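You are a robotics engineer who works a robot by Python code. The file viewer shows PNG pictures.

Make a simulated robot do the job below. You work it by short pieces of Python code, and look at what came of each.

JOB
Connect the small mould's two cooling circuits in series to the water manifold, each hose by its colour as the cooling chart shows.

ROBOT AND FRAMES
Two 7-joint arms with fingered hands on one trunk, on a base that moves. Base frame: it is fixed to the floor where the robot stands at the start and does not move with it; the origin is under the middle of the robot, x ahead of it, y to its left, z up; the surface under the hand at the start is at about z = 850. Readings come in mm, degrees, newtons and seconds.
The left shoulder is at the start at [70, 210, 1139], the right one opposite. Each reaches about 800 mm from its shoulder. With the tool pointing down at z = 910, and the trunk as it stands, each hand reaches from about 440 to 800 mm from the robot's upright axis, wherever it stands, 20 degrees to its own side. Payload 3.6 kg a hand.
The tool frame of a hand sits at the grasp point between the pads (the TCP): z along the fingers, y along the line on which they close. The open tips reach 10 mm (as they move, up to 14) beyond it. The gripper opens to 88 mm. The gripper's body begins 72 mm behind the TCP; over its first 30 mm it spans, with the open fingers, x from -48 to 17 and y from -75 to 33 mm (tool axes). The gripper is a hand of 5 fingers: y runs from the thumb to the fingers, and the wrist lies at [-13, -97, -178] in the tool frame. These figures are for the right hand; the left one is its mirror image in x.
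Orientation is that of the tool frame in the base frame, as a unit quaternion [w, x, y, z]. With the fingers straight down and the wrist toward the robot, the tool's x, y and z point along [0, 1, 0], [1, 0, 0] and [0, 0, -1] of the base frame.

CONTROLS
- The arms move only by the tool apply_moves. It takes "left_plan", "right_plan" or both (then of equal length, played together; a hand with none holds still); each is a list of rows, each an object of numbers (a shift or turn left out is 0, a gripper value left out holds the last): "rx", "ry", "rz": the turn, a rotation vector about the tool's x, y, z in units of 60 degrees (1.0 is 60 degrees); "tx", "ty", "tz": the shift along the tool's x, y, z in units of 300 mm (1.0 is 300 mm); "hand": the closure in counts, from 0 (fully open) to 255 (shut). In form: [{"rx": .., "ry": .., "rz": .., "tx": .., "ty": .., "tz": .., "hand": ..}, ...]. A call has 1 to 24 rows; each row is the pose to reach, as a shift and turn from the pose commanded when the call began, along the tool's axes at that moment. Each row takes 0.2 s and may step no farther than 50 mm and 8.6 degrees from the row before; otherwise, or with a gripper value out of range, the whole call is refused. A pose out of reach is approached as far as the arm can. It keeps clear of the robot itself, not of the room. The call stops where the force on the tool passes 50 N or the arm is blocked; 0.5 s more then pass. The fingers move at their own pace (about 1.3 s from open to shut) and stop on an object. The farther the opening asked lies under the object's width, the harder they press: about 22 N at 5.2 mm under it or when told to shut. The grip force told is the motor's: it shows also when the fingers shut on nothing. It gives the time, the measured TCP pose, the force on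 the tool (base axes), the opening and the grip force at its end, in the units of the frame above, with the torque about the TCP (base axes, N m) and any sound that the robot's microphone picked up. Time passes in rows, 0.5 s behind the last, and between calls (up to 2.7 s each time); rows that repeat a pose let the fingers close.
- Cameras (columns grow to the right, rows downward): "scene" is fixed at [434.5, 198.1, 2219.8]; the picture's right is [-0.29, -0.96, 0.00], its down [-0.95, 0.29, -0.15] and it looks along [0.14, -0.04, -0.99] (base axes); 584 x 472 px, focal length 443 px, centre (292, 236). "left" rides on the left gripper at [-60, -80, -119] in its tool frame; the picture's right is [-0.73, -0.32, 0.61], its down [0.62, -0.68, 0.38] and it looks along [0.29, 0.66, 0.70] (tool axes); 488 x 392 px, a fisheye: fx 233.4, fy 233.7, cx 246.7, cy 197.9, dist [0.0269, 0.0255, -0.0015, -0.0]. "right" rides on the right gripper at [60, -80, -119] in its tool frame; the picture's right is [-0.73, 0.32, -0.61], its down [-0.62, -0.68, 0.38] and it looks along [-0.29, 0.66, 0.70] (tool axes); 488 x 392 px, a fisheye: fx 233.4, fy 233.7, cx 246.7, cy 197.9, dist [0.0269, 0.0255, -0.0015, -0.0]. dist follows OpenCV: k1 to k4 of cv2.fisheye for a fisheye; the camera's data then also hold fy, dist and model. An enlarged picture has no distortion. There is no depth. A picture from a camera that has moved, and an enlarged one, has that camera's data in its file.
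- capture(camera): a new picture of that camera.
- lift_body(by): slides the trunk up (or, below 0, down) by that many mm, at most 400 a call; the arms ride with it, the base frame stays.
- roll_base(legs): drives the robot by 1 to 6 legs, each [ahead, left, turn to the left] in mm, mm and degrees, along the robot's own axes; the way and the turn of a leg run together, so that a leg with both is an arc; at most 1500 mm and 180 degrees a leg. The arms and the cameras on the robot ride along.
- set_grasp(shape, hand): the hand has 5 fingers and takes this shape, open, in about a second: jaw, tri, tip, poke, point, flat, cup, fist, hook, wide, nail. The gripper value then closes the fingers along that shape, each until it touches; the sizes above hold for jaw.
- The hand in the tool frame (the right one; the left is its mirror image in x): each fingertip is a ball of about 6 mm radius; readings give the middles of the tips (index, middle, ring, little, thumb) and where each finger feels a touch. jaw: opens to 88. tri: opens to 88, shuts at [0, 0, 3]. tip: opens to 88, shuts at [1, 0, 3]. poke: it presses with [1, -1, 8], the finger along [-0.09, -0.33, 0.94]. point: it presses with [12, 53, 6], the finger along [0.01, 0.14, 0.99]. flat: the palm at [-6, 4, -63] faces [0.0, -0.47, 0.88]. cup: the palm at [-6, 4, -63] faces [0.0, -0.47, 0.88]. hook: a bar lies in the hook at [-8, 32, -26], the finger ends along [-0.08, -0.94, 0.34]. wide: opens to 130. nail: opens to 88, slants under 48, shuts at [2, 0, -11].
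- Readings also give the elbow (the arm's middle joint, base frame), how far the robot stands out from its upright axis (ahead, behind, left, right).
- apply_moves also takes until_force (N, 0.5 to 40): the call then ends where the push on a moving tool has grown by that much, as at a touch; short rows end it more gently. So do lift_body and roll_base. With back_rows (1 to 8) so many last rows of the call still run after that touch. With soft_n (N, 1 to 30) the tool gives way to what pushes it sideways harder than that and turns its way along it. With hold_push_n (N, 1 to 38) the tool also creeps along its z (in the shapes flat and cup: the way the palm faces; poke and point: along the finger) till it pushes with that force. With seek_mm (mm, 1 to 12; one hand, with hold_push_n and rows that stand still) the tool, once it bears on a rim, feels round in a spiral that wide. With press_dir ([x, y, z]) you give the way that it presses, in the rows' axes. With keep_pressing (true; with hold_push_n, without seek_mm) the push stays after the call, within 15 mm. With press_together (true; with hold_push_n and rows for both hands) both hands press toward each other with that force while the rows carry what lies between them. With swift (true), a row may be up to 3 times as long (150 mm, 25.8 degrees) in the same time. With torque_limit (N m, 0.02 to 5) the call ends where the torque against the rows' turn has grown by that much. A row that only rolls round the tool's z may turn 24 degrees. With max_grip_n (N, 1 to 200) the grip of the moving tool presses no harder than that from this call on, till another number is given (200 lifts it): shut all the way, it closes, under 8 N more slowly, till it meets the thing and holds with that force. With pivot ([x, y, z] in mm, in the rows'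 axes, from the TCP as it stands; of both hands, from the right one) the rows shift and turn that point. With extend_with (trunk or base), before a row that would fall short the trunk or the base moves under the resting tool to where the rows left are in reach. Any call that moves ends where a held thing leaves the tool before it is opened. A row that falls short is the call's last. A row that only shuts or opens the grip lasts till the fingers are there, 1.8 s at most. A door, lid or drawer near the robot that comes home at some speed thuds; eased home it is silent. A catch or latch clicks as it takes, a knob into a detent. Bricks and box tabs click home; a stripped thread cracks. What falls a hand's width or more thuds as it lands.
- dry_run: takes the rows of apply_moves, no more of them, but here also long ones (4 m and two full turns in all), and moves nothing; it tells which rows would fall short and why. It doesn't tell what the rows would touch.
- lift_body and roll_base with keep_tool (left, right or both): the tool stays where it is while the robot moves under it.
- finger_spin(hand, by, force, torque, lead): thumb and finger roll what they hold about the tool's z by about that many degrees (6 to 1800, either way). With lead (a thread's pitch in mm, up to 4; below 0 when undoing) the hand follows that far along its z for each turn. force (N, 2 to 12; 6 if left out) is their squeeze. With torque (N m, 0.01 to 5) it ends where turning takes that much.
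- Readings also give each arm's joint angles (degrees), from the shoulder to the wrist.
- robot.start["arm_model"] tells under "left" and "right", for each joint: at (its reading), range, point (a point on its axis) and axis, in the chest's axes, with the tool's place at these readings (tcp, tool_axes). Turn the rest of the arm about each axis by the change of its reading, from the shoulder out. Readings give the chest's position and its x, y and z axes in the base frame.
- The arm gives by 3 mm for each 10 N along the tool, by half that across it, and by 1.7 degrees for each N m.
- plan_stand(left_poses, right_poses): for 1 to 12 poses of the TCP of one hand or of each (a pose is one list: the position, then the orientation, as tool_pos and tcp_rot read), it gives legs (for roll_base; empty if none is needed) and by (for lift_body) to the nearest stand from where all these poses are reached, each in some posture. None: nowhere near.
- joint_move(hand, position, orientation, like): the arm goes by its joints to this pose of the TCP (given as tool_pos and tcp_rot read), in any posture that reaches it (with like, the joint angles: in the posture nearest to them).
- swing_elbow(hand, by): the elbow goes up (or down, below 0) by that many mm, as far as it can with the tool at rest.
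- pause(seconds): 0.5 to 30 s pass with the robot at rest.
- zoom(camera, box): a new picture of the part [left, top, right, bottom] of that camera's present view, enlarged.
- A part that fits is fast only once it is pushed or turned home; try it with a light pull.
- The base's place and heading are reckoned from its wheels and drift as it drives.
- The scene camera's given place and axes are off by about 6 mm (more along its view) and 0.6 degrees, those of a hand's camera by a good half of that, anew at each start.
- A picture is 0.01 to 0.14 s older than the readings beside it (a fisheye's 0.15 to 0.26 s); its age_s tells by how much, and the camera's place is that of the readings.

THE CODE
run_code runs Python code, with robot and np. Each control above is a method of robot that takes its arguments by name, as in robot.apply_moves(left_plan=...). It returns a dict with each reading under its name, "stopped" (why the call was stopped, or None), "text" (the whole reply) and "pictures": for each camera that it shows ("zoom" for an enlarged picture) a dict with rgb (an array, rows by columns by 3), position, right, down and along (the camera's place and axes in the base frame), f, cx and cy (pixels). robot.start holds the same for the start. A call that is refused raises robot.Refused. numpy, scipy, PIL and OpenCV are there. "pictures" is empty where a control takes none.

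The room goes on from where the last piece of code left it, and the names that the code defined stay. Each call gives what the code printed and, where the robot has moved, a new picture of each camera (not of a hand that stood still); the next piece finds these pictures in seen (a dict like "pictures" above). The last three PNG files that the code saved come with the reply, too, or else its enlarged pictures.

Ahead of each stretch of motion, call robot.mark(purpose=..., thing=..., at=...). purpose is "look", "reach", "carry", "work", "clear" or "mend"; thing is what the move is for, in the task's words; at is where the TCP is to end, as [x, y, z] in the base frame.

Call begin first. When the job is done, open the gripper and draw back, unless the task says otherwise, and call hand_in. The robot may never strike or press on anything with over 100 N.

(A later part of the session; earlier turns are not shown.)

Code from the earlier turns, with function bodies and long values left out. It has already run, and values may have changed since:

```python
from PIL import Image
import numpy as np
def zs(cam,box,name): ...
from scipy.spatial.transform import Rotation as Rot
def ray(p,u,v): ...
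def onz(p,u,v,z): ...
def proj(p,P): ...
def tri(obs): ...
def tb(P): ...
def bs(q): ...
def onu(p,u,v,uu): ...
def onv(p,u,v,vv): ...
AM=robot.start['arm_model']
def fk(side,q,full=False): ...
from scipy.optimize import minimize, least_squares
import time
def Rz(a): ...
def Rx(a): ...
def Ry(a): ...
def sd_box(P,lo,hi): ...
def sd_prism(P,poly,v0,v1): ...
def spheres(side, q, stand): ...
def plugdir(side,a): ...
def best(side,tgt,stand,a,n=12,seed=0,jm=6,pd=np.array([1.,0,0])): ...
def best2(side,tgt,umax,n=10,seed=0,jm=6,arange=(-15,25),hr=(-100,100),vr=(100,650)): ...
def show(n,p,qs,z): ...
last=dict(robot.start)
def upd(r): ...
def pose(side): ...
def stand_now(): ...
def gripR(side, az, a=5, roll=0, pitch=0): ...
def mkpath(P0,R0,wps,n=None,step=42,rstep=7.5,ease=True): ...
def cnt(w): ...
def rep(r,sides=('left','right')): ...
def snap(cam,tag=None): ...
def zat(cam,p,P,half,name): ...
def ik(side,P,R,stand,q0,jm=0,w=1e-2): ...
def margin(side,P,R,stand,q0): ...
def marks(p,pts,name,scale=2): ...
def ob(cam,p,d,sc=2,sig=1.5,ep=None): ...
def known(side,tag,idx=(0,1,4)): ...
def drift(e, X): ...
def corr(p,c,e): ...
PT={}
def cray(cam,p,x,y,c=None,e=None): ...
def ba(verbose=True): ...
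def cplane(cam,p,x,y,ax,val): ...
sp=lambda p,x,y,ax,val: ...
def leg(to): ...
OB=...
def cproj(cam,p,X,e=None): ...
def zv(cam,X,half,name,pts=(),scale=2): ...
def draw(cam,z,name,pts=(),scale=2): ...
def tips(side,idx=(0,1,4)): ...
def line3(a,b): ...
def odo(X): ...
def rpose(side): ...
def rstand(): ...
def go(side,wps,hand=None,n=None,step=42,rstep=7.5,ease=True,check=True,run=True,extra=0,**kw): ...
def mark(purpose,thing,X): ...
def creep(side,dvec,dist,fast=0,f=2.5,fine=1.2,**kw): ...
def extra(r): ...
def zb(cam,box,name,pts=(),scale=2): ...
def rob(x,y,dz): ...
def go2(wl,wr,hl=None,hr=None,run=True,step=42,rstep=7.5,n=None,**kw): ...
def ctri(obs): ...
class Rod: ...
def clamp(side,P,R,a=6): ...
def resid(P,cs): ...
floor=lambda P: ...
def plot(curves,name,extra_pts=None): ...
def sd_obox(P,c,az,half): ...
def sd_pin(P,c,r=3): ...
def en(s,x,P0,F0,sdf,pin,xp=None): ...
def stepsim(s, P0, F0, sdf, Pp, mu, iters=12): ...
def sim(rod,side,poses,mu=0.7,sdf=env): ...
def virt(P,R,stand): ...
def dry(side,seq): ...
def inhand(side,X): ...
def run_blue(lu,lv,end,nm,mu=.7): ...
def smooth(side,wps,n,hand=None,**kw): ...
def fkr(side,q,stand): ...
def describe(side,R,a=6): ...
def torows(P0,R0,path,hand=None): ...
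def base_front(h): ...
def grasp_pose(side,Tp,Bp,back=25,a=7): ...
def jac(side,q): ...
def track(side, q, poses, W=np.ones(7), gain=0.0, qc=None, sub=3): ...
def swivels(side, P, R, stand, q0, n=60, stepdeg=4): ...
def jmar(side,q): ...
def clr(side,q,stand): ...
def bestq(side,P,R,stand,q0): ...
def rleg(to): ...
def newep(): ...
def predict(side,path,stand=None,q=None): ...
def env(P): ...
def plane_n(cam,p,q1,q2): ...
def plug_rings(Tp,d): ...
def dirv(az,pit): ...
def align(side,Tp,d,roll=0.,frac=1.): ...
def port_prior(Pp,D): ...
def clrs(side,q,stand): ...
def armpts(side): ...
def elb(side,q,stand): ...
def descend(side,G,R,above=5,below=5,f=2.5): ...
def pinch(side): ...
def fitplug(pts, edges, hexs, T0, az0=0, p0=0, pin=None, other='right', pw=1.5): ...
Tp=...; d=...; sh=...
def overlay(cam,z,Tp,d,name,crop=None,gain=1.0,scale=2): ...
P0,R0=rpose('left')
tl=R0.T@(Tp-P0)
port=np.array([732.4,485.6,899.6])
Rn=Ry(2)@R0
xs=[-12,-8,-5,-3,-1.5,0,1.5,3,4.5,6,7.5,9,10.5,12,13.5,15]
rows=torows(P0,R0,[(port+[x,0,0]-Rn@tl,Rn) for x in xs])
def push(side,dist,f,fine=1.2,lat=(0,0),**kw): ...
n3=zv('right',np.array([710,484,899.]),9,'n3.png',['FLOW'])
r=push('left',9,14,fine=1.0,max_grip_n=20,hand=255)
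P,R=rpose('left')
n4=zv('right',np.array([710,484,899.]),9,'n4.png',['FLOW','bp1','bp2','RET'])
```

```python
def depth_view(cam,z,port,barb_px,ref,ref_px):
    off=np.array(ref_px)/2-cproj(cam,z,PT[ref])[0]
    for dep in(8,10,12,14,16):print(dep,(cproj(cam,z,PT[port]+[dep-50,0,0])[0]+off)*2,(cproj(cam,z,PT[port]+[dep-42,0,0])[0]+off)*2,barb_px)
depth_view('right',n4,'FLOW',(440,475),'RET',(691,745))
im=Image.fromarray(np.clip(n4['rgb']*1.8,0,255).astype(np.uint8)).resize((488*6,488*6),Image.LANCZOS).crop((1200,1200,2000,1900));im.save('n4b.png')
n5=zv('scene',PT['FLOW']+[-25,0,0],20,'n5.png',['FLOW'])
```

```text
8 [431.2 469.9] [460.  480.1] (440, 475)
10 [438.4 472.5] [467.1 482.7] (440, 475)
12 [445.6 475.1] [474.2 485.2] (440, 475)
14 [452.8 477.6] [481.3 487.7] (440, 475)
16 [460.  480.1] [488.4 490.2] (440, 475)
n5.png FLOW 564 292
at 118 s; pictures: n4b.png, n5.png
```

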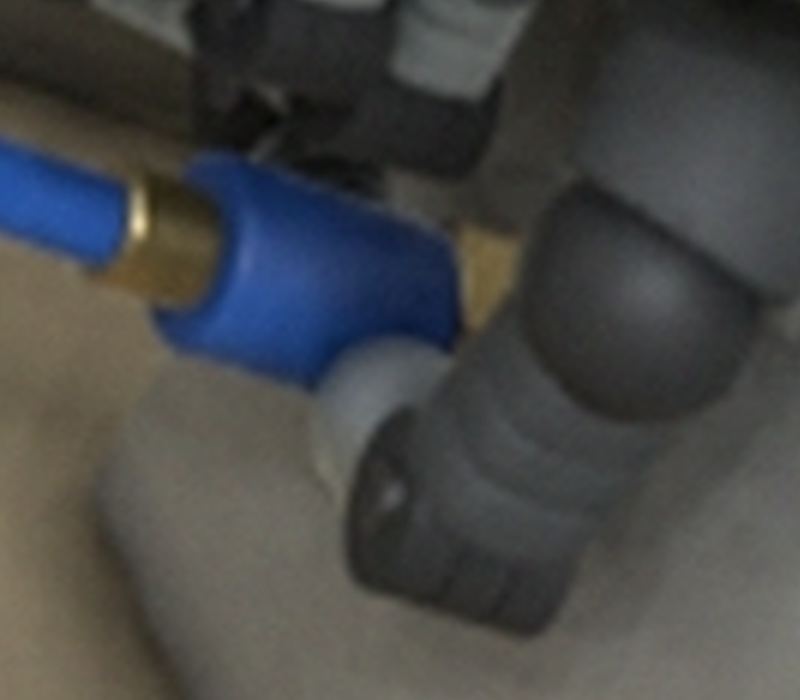

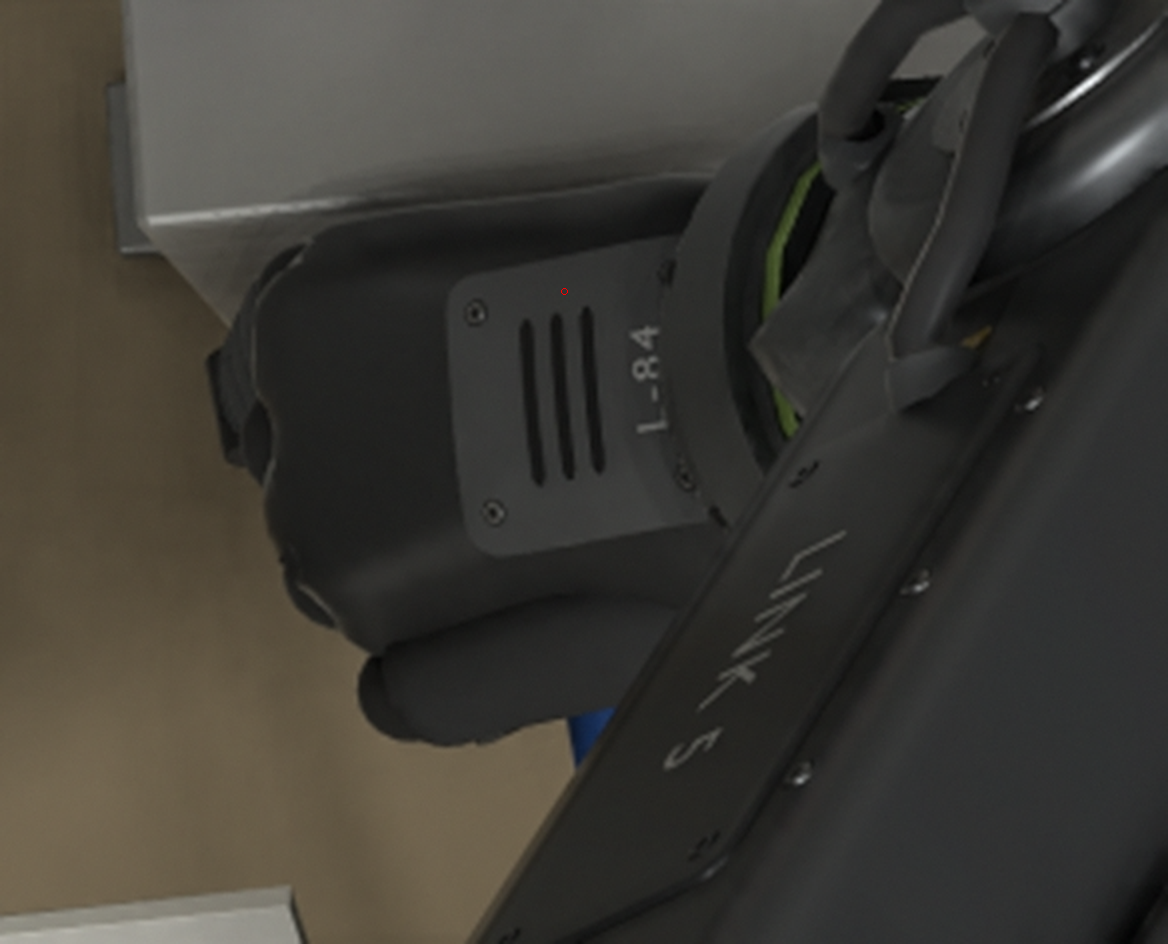

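```python
P0,R0=rpose('left');pl=np.array([-1.5,-1.5,-11.5]);pc=P0+R0@pl;print(pc)
Rn=Ry(-7)@R0;ax=np.array([0,pc[1],pc[2]])
path=[(P0+[-3,0,0],R0),(P0+[-5,0,0],R0),(P0+[-6,0,0],R0),(P0+[-6,0,0],R0)]+mkpath(P0+[-6,0,0],R0,[(ax+[694.5,0,0]-Rn@pl,Rn)],n=5,ease=False)
qs,c=predict('left',path);print(qs[-1],c)
r=upd(robot.apply_moves(left_plan=torows(P0,R0,path,[255,255]+[cnt(20)]*7)));rep(r,('left',));print(extra(r),last['left_fingertips'])
n6=zv('left',np.array([712,485,899.]),50,'n6.png',['FLOW']+tips('left',(0,4)));n7=zv('right',np.array([710,484,899.]),9,'n7.png',['FLOW','RET'])
```

```text
[720.2 483.4 897.3]
[  78.    52.8 -122.6   68.7   59.   -72.3  152.2] [20, 20, 20, 20, 18, 16, 16, 16, 16]
t 121.0 stopped None stand [  40.9  182.7  -23.1 1297.3]
left P [702.4 478.1 885.8] F [-0.8  0.5  1. ] w 19.9 g 0.1 q [78.0, 53.6, -121.5, 69.3, 58.8, -72.7, 151.7]
["left joints allow a turn about the tool's z of: [120.0, -50.0]"] [[-1.1, 16.0, -9.8], [8.0, -3.3, -40.3], [21.4, -6.5, -47.2], [31.3, -7.1, -52.2], [-2.0, -16.4, -10.8]]
n6.png FLOW 753 316
n7.png FLOW 567 523
n7.png RET 680 746
at 121 s; pictures: scene, left, n6.png, n7.png
```

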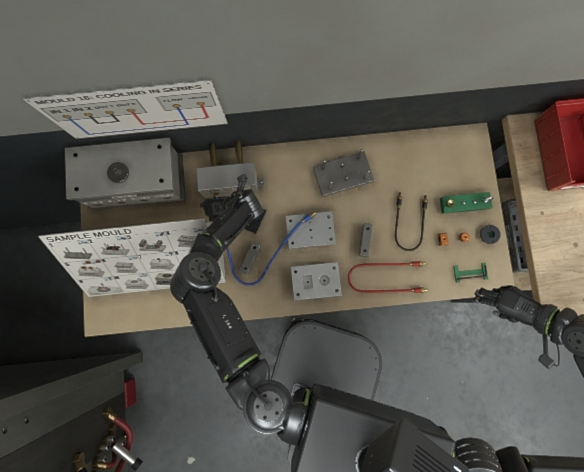

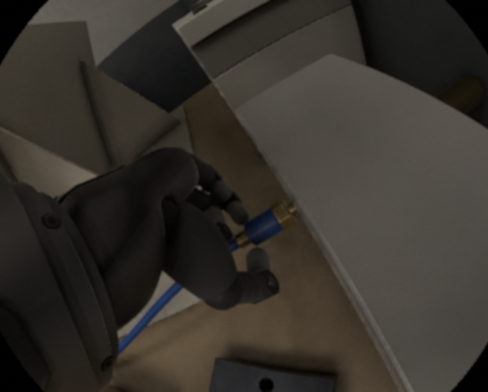

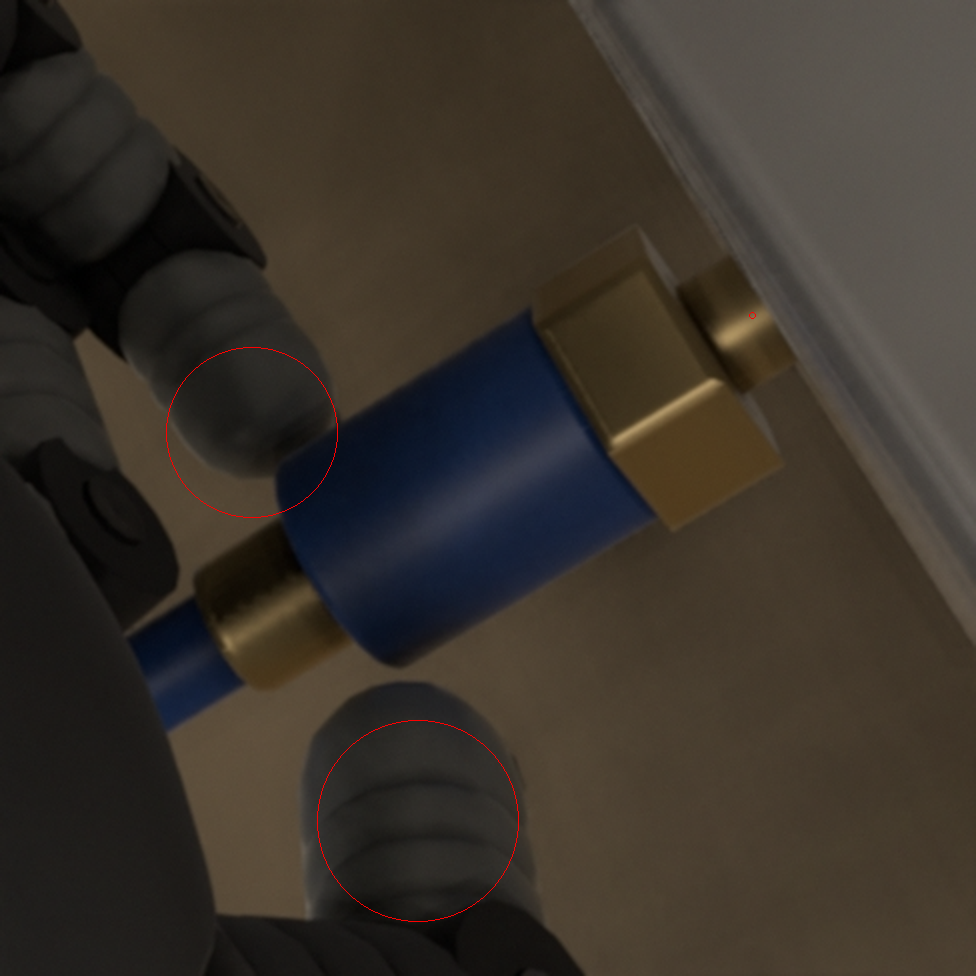

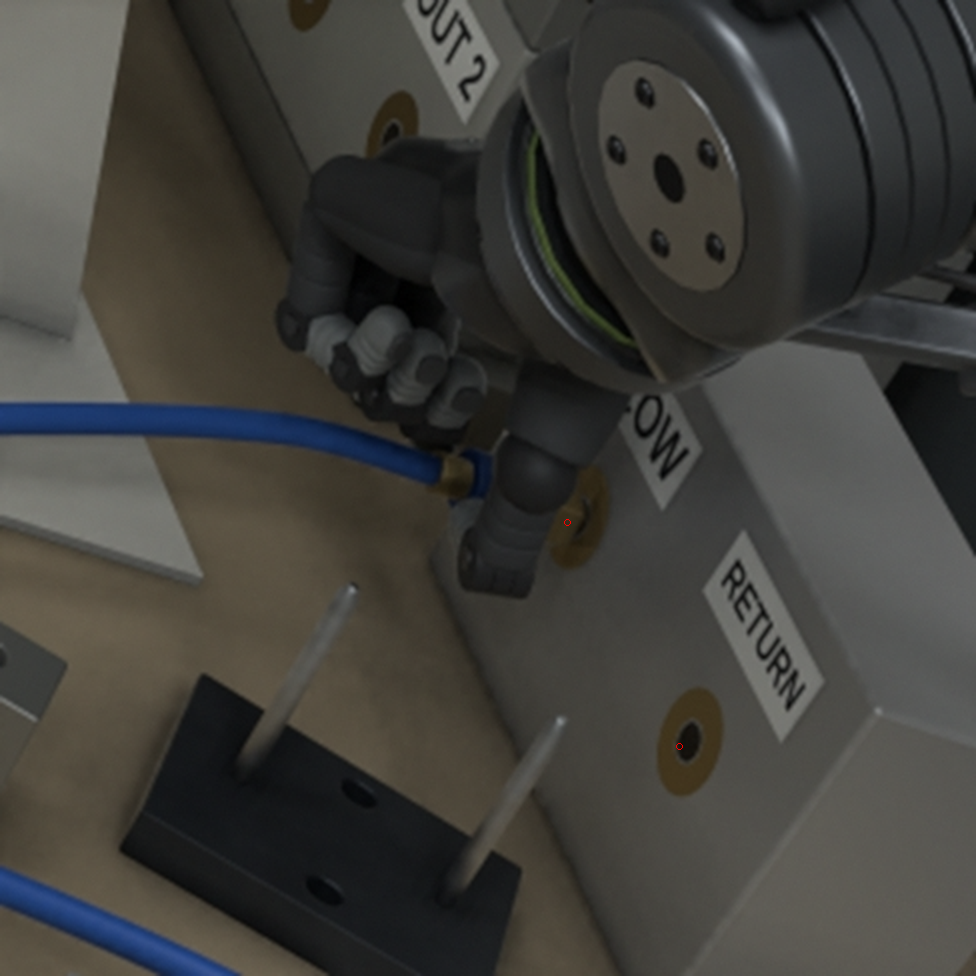

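```python
P0,R0=rpose('left')
r=upd(robot.apply_moves(left_plan=torows(P0,R0,[(P0+[-4,0,0],R0)]*3,[cnt(20),cnt(20),255]),max_grip_n=20));rep(r,('left',));print(extra(r),last['left_fingertips'])
tl=R0.T@np.array([46,0,0])+pl
n8=zv('left',np.array([712,485,899.]),50,'n8.png',['FLOW'])
r=push('left',12,22,fine=0.9)
n9=zv('right',np.array([710,484,899.]),9,'n9.png',['FLOW','RET']);n10=zv('left',np.array([712,485,899.]),50,'n10.png',['FLOW'])
```

```text
t 123.2 stopped None stand [  40.8  182.9  -23.1 1297.3]
left P [697.8 479.3 886.8] F [-2.8  1.5 -1.1] w 3.1 g 13.7 q [78.0, 54.4, -121.6, 70.8, 58.2, -73.1, 152.6]
['left_mean force: [-0.89, 0.51, -0.11]', 'left_touch: [[-6.5, 3.8, -11.0], -, -, -, [-3.5, -5.5, -12.3]]', 'right_mean force: [-0.04, -0.17, -0.04]', "left joints allow a turn about the tool's z of: [120.0, -60.0]"] [[-5.7, 5.1, -9.8], [7.0, -3.0, -44.9], [20.3, -5.6, -51.6], [30.2, -6.3, -56.9], [-3.4, -10.7, -11.3]]
n8.png FLOW 752 314
t 126.5 stopped None stand [  37.8  183.   -23.1 1297.7]
left P [704.8 479.4 885.6] F [-17.8  -0.5   0. ] w 2.0 g 19.8 q [77.1, 52.7, -120.9, 67.2, 59.1, -72.3, 150.8]
 tip [746.9 483.7 897.1] ['left_touch: [[-4.8, 4.7, -11.8], -, -, -, [-2.7, -6.4, -12.3]]', 'heard: snap']
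n9.png FLOW 572 519
n9.png RET 684 743
n10.png FLOW 752 306
at 126 s; pictures: scene, left, n8.png, n9.png, n10.png
```

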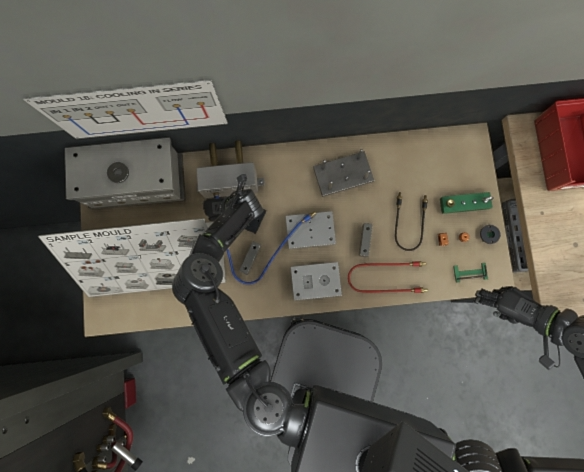

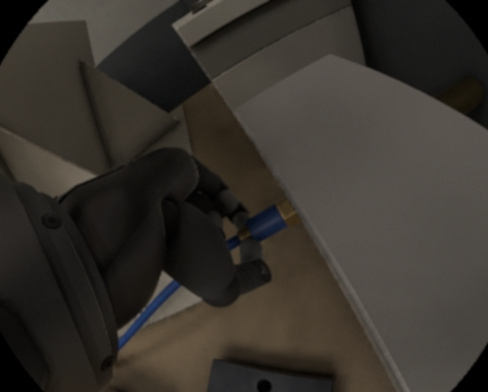

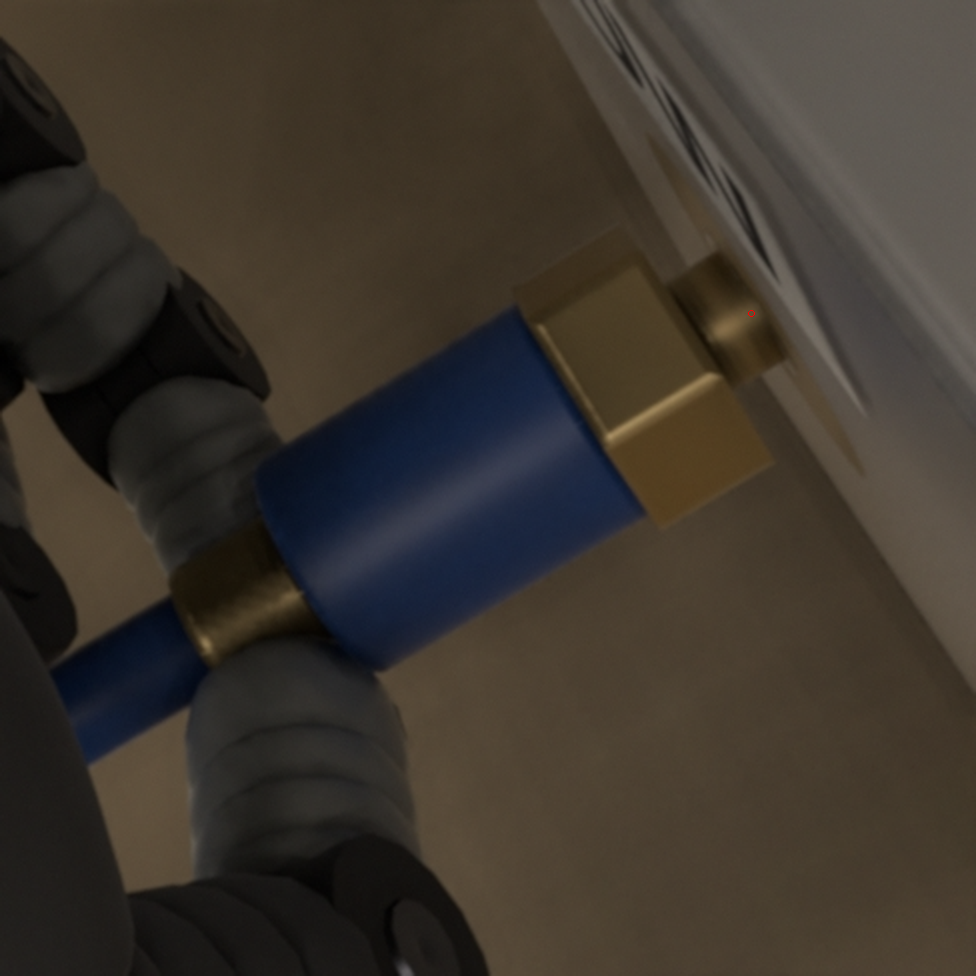

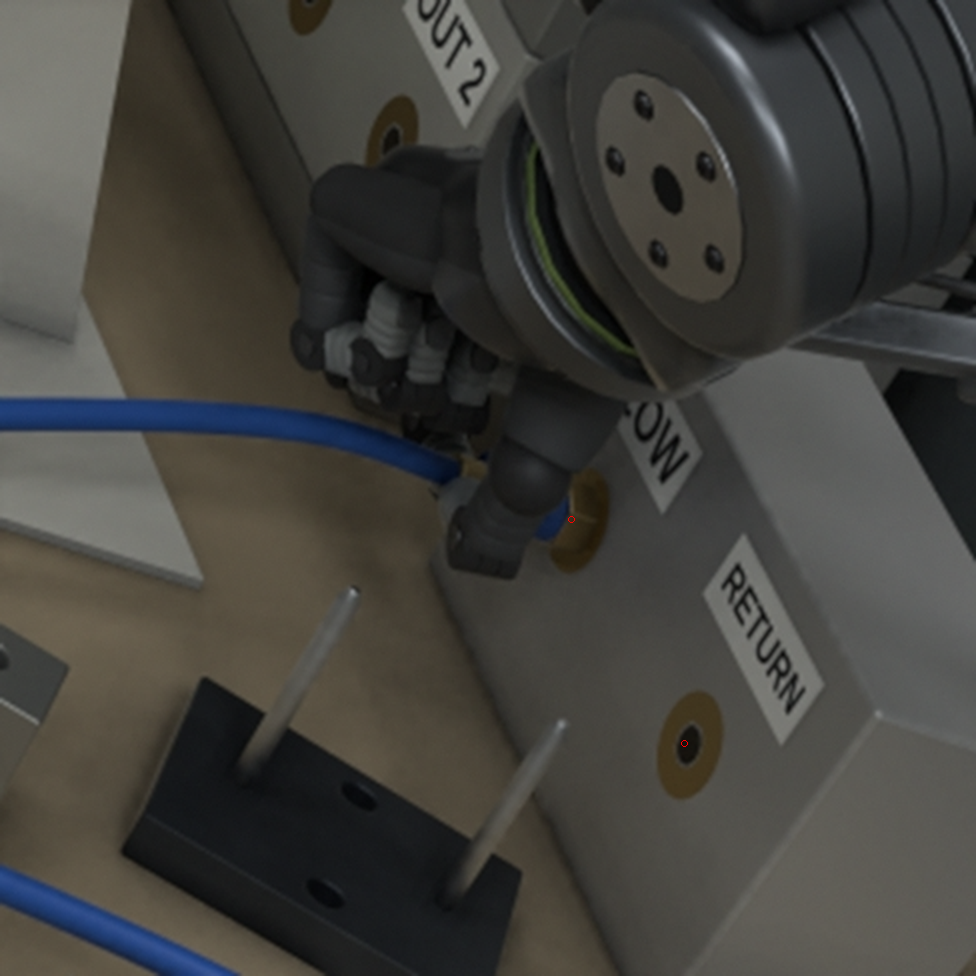

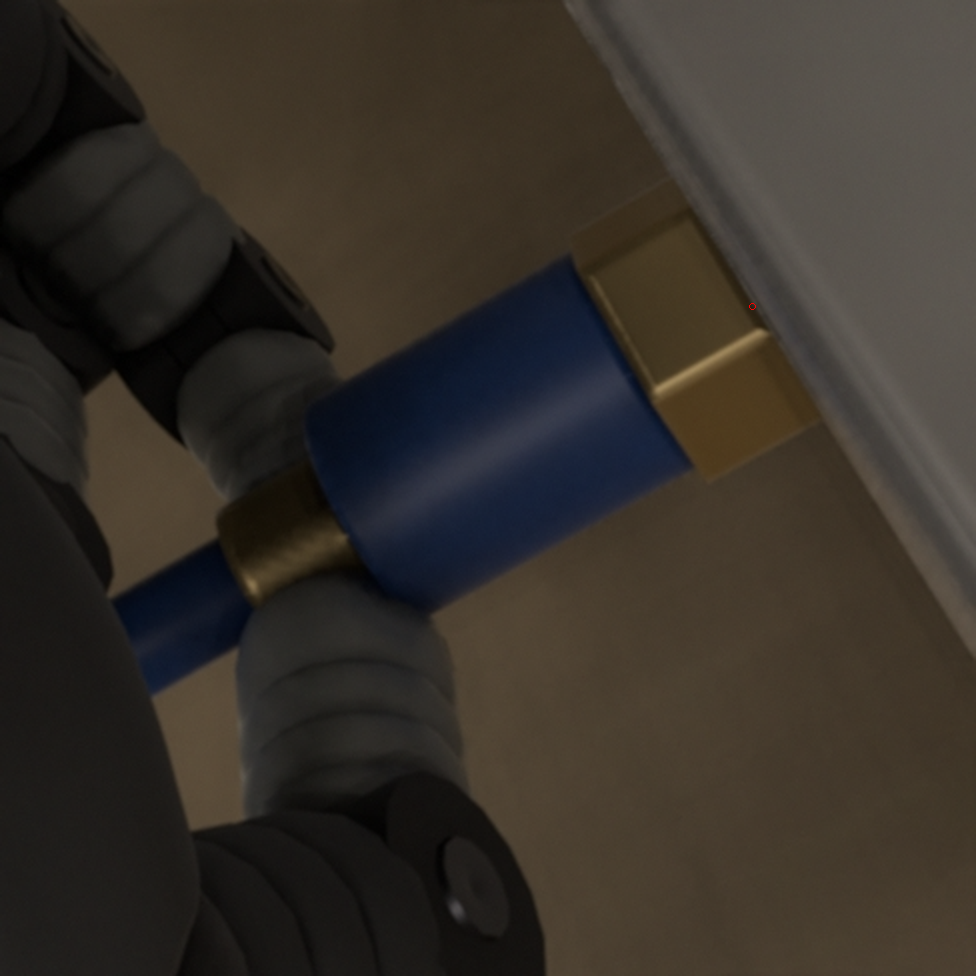

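```python
P0,R0=rpose('left')
r=upd(robot.apply_moves(left_plan=torows(P0,R0,[(P0+[-x,0,0],R0) for x in(3,6,8,9.5,10.5,10.5,10.5)])));rep(r,('left',));print(extra(r))
n11=zv('left',np.array([712,485,899.]),50,'n11.png',['FLOW'])
n12=zv('right',np.array([630,250,900.]),14,'n12.png');n13=zv('scene',np.array([620,300,880.]),55,'n13.png')
```

```text
t 127.9 stopped None stand [  44.7  182.9  -23.1 1297.2]
left P [702.  479.2 885.2] F [ 6.5  1.4 -0.2] w 2.0 g 19.8 q [77.6, 54.1, -120.8, 69.9, 58.2, -73.0, 151.9]
['left_mean force: [5.06, 0.03, 0.38]', 'left_touch: [[-3.9, 2.6, -10.8], -, -, -, [-2.4, -5.0, -12.6]]', 'right_mean force: [0.32, 0.18, 0.22]', "left joints allow a turn about the tool's z of: [120.0, -50.0]"]
n11.png FLOW 758 315
at 128 s; pictures: scene, right, n11.png, n12.png, n13.png
```

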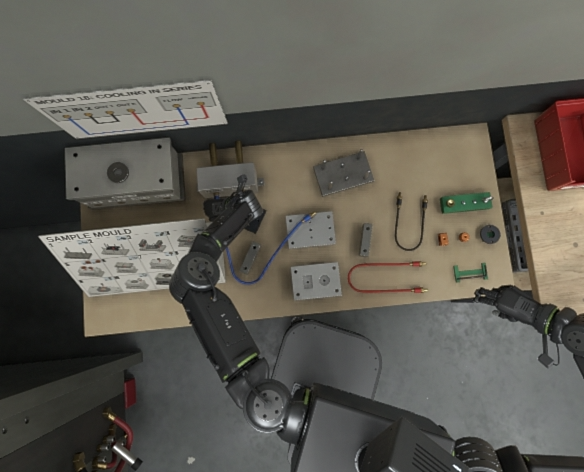

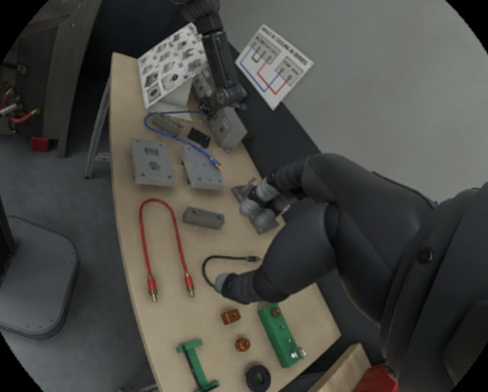

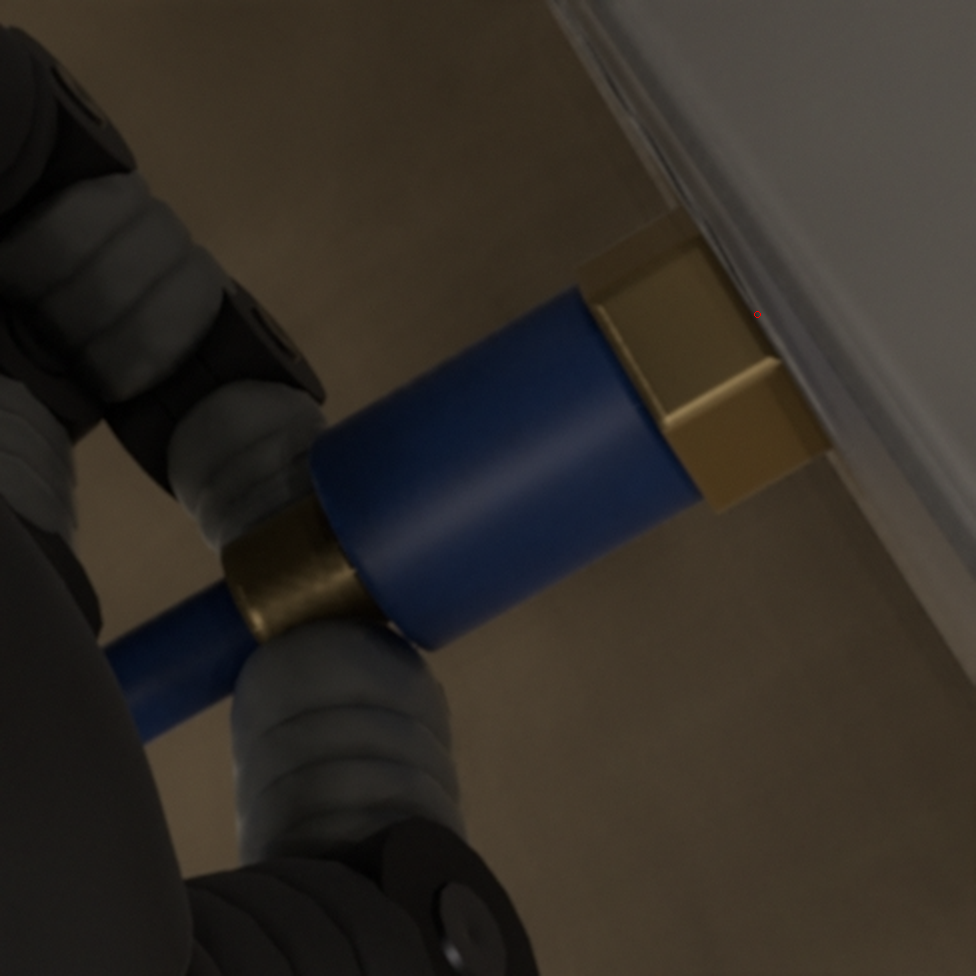

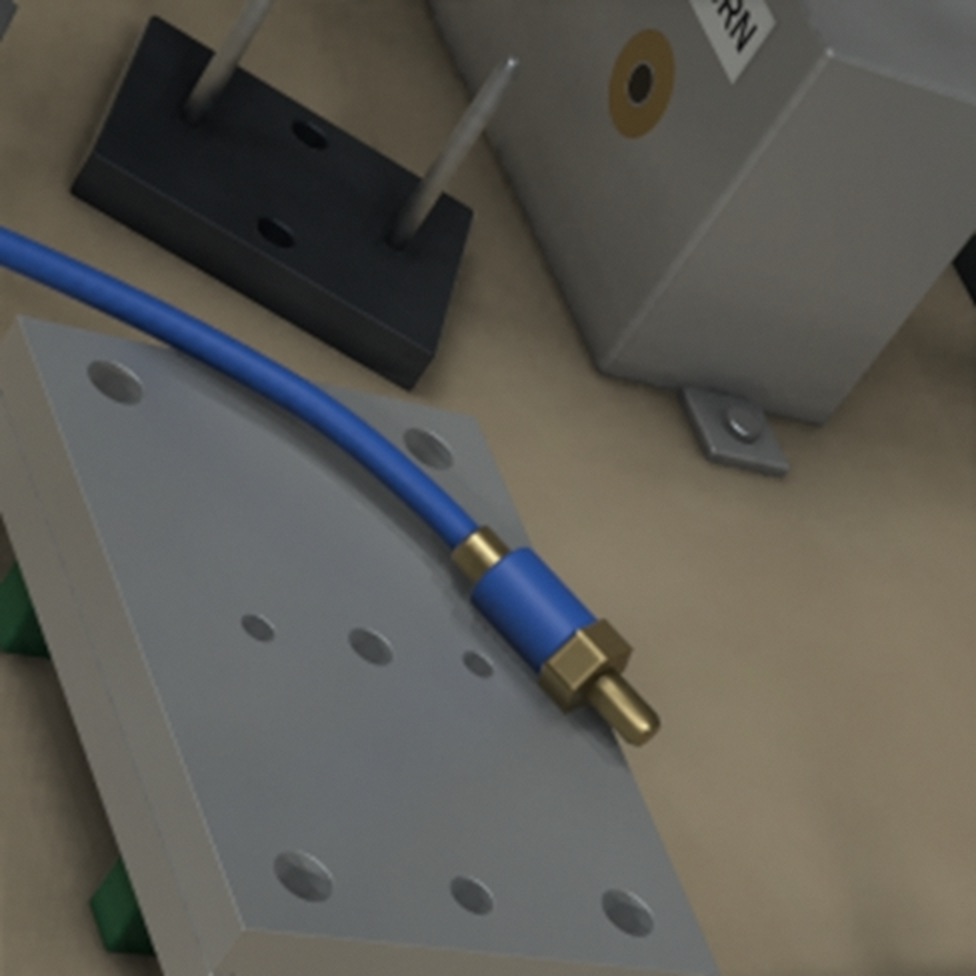

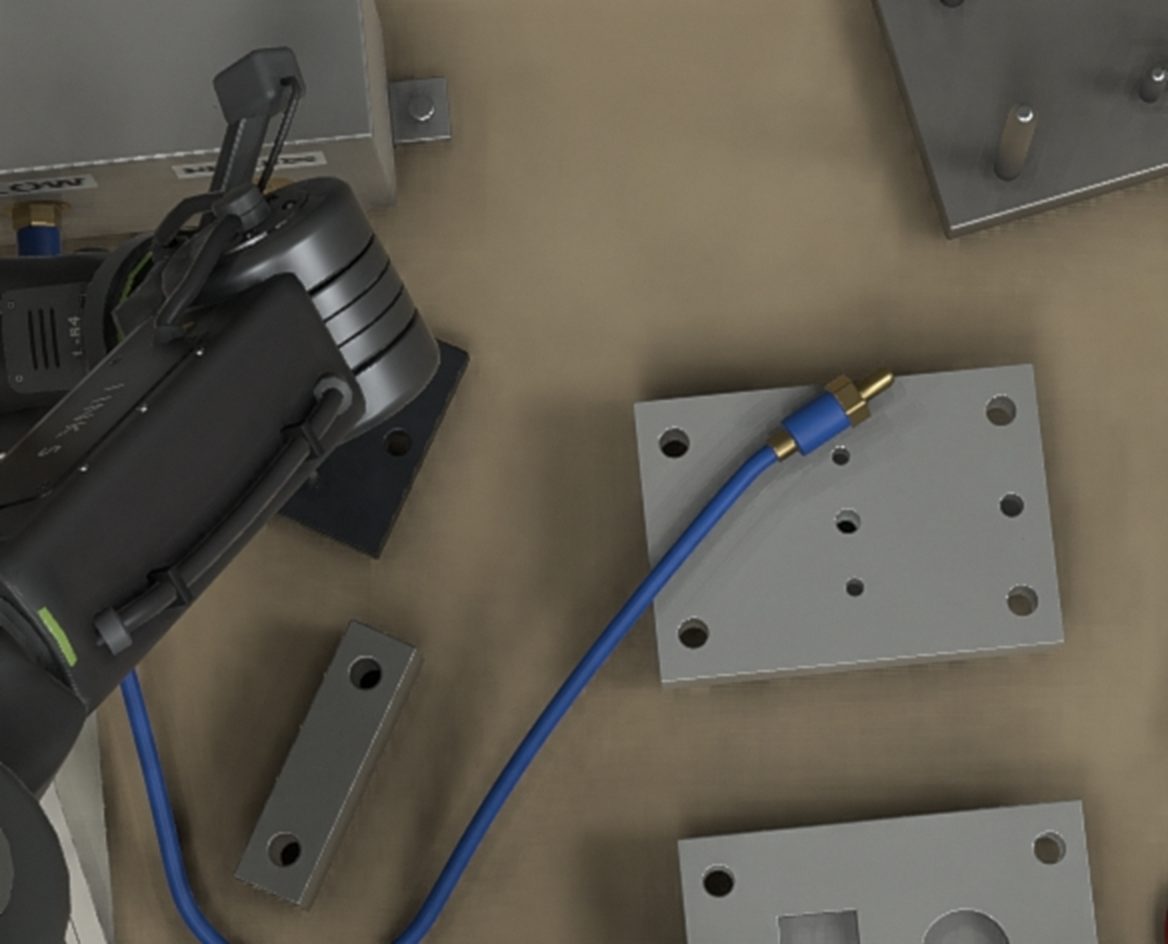

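```python
HS=[(1,10,-11,7),(1,-12,-11,7),(1,-32,-12,10),(2,24,-14,8),(4,42,-30,9),(2,-40,-38,11),(3,-42,-62,14),(2,-42,-90,17)]
for x in (8,-8,-24,-39): HS+=[(x,10,-35,9),(x,42,-40,9),(x*0.95,18,-68,12)]
for x in (0,-30): HS+=[(x,-12,-85,18),(x,-38,-108,19)]
HS+=[(-13,-64,-134,36),(63,-87,-126,17),(30,-80,-135,12)];HS=np.array(HS,float);NH=len(HS)
OB['mould']=lambda P:sd_box(P,(732.5,589,800),(883,892,1002));OB['manif']=lambda P:sd_box(P,(732,359,800),(803,529,951))
def clr(side,q,stand):
    X,r,_,_=spheres(side,q,stand);return min((OB['card'](X)-r).min(),(OB['mould'](X)-r)[4:].min(),(OB['manif'](X)-r)[4:].min())
PL_=np.array([-1.5,-1.5,-12.]);PRr=np.array([1.5,-1.5,-12.])
def at_pinch(side,X,R):return np.array(X,float)-R@(PL_ if side=='left' else PRr)
def opt_stand(side,targets,x0,bounds,q0s,verbose=True):
    # targets: list of (pinch positions list, az, a range, roll range, pitch)
    nT=len(targets);rg=np.array(AM[side]['range'],float);sc=np.array([5,5,1,5.])
    def parts(x):
        st=x[:4]*sc;out=[]
        for i,(X,az,ar,rr) in enumerate(targets):
            y=x[4+9*i:13+9*i];out.append((y[:7],gripR(side,az,y[7],y[8]),X))
        return st,out
    def eq(x):
        st,ps=parts(x);res=[]
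        for q,R,X in ps:
            P,Rt=fkr(side,q,st);res+=[P-at_pinch(side,X,R),Rot.from_matrix(R.T@Rt).as_rotvec()*200]
        return np.concatenate(res)
    def ine(x):
        st,ps=parts(x);res=[]
        for q,R,X in ps:
            S_,r,_,_=spheres(side,q,st);res+=[OB['card'](S_)-r-x[-1],(OB['mould'](S_)-r)[4:]+5-x[-1],(OB['manif'](S_)-r)[4:]+5-x[-1],(q-rg[:,0])*1.5-x[-1],(rg[:,1]-q)*1.5-x[-1]]
        return np.concatenate(res)
    xi=list(np.array(x0)/sc);bd=[(a/s_,b/s_) for (a,b),s_ in zip(bounds,sc)]
    for (X,az,ar,rr),q0 in zip(targets,q0s):
        a,ro=np.mean(ar),np.mean(rr);R=gripR(side,az,a,ro);q,_=ik(side,at_pinch(side,X,R),R,x0,np.array(q0,float),jm=-20);xi+=list(q)+[a,ro];bd+=[(None,None)]*7+[ar,rr]
    r=minimize(lambda x:-x[-1],np.r_[xi,-20],method='SLSQP',bounds=bd+[(None,None)],constraints=[{'type':'eq','fun':eq},{'type':'ineq','fun':ine}],options={'maxiter':50})
    st,ps=parts(r.x)
    if verbose:
        print('score',round(r.x[-1],1),'stand',st.round(0),'eq',np.abs(eq(r.x)).max().round(1))
        for i,(q,R,X) in enumerate(ps):print('  ',X,q.round(0),'a,roll',r.x[11+9*i:13+9*i].round(0),'jm',round(jmar(side,q)),'clr',round(clr(side,q,st)))
    return r.x[-1],st,ps
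tI=lambda v:([681,v,899.5],0,(-12,10),(0,55))
t=time.time()
for x0,q0 in[((220,500,-15,1380),[80,30,-130,75,90,-45,150]),((220,500,-55,1350),[-15,100,-70,75,110,-35,130])]:
    opt_stand('left',[tI(845)],x0,[(100,240),(250,580),(-80,20),(1200,1400)],[q0])
    opt_stand('left',[tI(845),tI(635)],x0,[(100,240),(250,580),(-80,20),(1200,1400)],[q0,q0])
print(time.time()-t)
```

```text
score 22.4 stand [ 240.  579.  -40. 1388.] eq 0.1
   [681, 845, 899.5] [  58.   93. -131.   99.   82.  -20.  134.] a,roll [-6. 39.] jm 16 clr 18
score 20.6 stand [ 203.  580.  -36. 1400.] eq 0.3
   [681, 845, 899.5] [  67.   83. -133.   93.   78.  -33.  141.] a,roll [-6. 31.] jm 14 clr 16
   [681, 635, 899.5] [  59.   67. -116.   97.   74.  -31.  158.] a,roll [-6. 47.] jm 14 clr 16
score 24.7 stand [ 240.  580.  -55. 1375.] eq 0.0
   [681, 845, 899.5] [-17.  97. -82. 102. 134.   8.  99.] a,roll [-3. 34.] jm 30 clr 20
score 21.7 stand [ 240.  457.  -38. 1337.] eq 0.0
   [681, 845, 899.5] [-12. 103. -73.  96. 110. -13. 108.] a,roll [-5. 30.] jm 44 clr 17
   [681, 635, 899.5] [ 19.  94. -78. 114.  72. -33. 151.] a,roll [-7. 42.] jm 21 clr 17
20.243319034576416
at 128 s; pictures: none, as the robot has not moved
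```

```python
print(rstand())
print(rpose('left'))
print(rpose('right'))
```

```text
zs (cam, box, name)
ray (p, u, v)
onz (p, u, v, z)
proj (p, P)
tri (obs)
tb (P)
bs (q)
onu (p, u, v, uu)
onv (p, u, v, vv)
fk (side, q, full=False)
Rz (a)
Rx (a)
Ry (a)
sd_box (P, lo, hi)
sd_prism (P, poly, v0, v1)
spheres (side, q, stand)
plugdir (side, a)
best (side, tgt, stand, a, n=12, seed=0, jm=6, pd=array([1., 0., 0.]))
base_front (h)
best2 (side, tgt, umax, n=10, seed=0, jm=6, arange=(-15, 25), hr=(-100, 100), vr=(100, 650))
zb (cam, box, name, pts=(), scale=2)
show (n, p, qs, z)
upd (r)
pose (side)
stand_now ()
gripR (side, az, a=5, roll=0, pitch=0)
mkpath (P0, R0, wps, n=None, step=42, rstep=7.5, ease=True)
torows (P0, R0, path, hand=None)
cnt (w)
rep (r, sides=('left', 'right'))
snap (cam, tag=None)
zat (cam, p, P, half, name)
ik (side, P, R, stand, q0, jm=0, w=0.01)
margin (side, P, R, stand, q0)
marks (p, pts, name, scale=2)
ob (cam, p, d, sc=2, sig=1.5, ep=None)
known (side, tag, idx=(0, 1, 4))
drift (e, X)
corr (p, c, e)
cray (cam, p, x, y, c=None, e=None)
ba (verbose=True)
cplane (cam, p, x, y, ax, val)
sp (p, x, y, ax, val)
leg (to)
cproj (cam, p, X, e=None)
zv (cam, X, half, name, pts=(), scale=2)
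draw (cam, z, name, pts=(), scale=2)
tips (side, idx=(0, 1, 4))
line3 (a, b)
odo (X)
rpose (side)
rstand ()
mark (purpose, thing, X)
creep (side, dvec, dist, fast=0, f=2.5, fine=1.2, **kw)
extra (r)
rob (x, y, dz)
go2 (wl, wr, hl=None, hr=None, run=True, step=42, rstep=7.5, n=None, **kw)
ctri (obs)
clamp (side, P, R, a=6)
resid (P, cs)
floor (P)
env (P)
sim (rod, side, poses, mu=0.7, sdf=<function env at 0x7f4e9b3fc4a0>)
plot (curves, name, extra_pts=None)
sd_obox (P, c, az, half)
sd_pin (P, c, r=3)
en (s, x, P0, F0, sdf, pin, xp=None)
stepsim (s, P0, F0, sdf, Pp, mu, iters=12)
virt (P, R, stand)
dry (side, seq)
inhand (side, X)
run_blue (lu, lv, end, nm, mu=0.7)
smooth (side, wps, n, hand=None, **kw)
fkr (side, q, stand)
describe (side, R, a=6)
grasp_pose (side, Tp, Bp, back=25, a=7)
jac (side, q)
track (side, q, poses, W=array([1., 1., 1., 1., 1., 1., 1.]), gain=0.0, qc=None, sub=3)
swivels (side, P, R, stand, q0, n=60, stepdeg=4)
jmar (side, q)
clr (side, q, stand)
bestq (side, P, R, stand, q0)
rleg (to)
newep ()
predict (side, path, stand=None, q=None)
descend (side, G, R, above=5, below=5, f=2.5)
plane_n (cam, p, q1, q2)
plug_rings (Tp, d)
overlay (cam, z, Tp, d, name, crop=None, gain=1.0, scale=2)
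dirv (az, pit)
fitplug (pts, edges, hexs, T0, az0=0, p0=0, pin=None, other='right', pw=1.5)
align (side, Tp, d, roll=0.0, frac=1.0)
port_prior (Pp, D)
clrs (side, q, stand)
armpts (side)
elb (side, q, stand)
pinch (side)
push (side, dist, f, fine=1.2, lat=(0, 0), **kw)
depth_view (cam, z, port, barb_px, ref, ref_px)
at_pinch (side, X, R)
opt_stand (side, targets, x0, bounds, q0s, verbose=True)
tI (v)
[  44.4  183.4  -22.6 1297.2]
(array([699.1, 485.6, 885.2]), array([[-1. , -0. ,  0.2],
       [ 0. ,  1. ,  0.1],
       [-0.2,  0.1, -1. ]]))
(array([ 331.7, -164.5, 1175.3]), array([[-0.7,  0.7,  0.1],
       [ 0.7,  0.7,  0.2],
       [ 0.1,  0.2, -1. ]]))
at 128 s; pictures: none, as the robot has not moved
```

```python
p=snap('scene');Image.fromarray(p['rgb']).resize((1168,944),Image.LANCZOS).save('s0.png')
```

```text
at 128 s; pictures: s0.png
```

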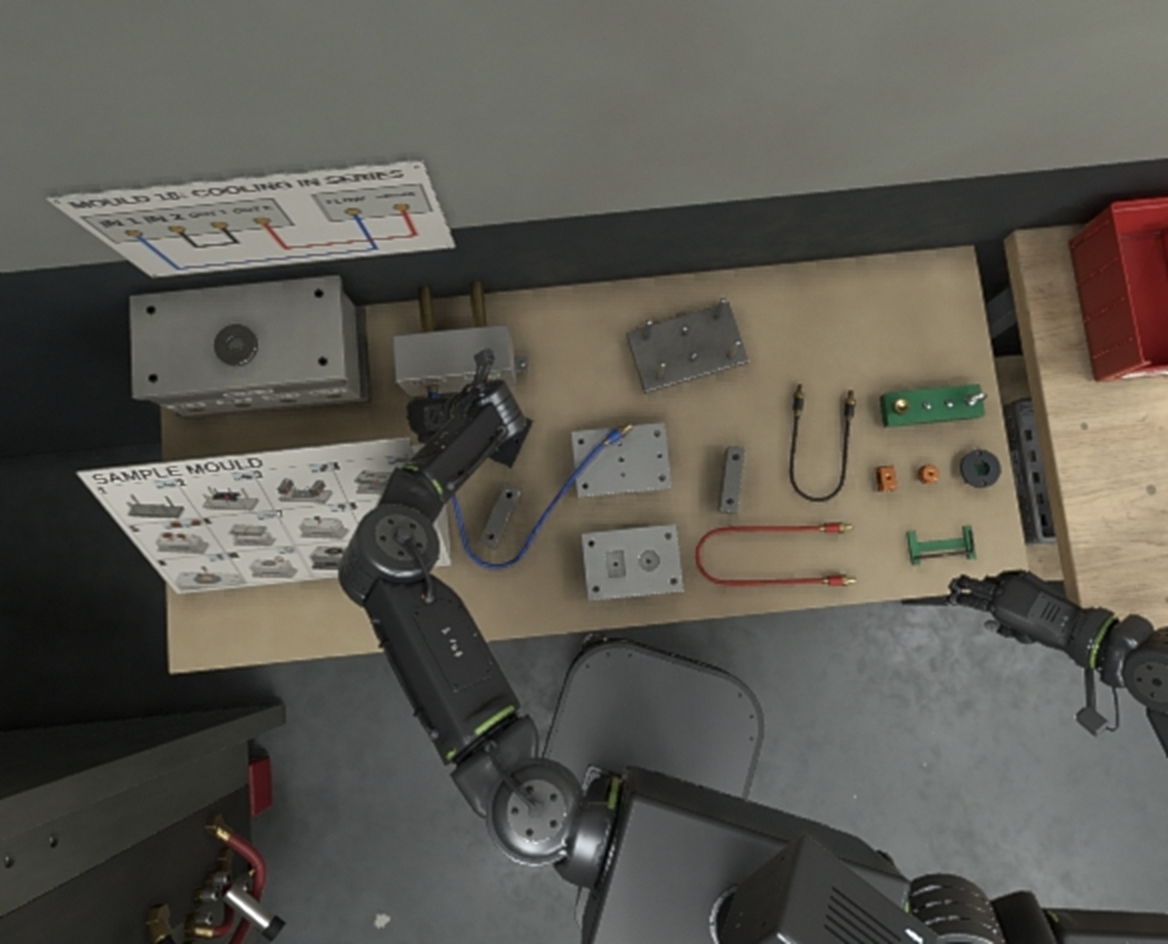

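```python
zB1=zv('scene',[636,218,902],20,'a1.png',pts=[np.array([649,194,902.]),np.array([625,237,903.])])
zB2=zv('right',[636,218,902],22,'a2.png',pts=[np.array([649,194,902.]),np.array([625,237,903.])])
zB3=zv('right',[690,484,899],30,'a3.png',pts=['FLOW','RET'])
print(PL_,PRr,last['left_fingertips'],last['left_width'],last.get('left_touch'))
```

```text
a3.png FLOW 646 562
a3.png RET 744 758
[ -1.5  -1.5 -12. ] [  1.5  -1.5 -12. ] [[-3.1, 5.4, -10.2], [7.0, -2.0, -49.7], [21.7, -3.7, -54.5], [30.8, -5.3, -59.7], [-0.6, -9.0, -13.6]] 2.0 [[-3.9, 2.6, -10.8], None, None, None, [-2.4, -5.0, -12.6]]
at 128 s; pictures: a1.png, a2.png, a3.png
```

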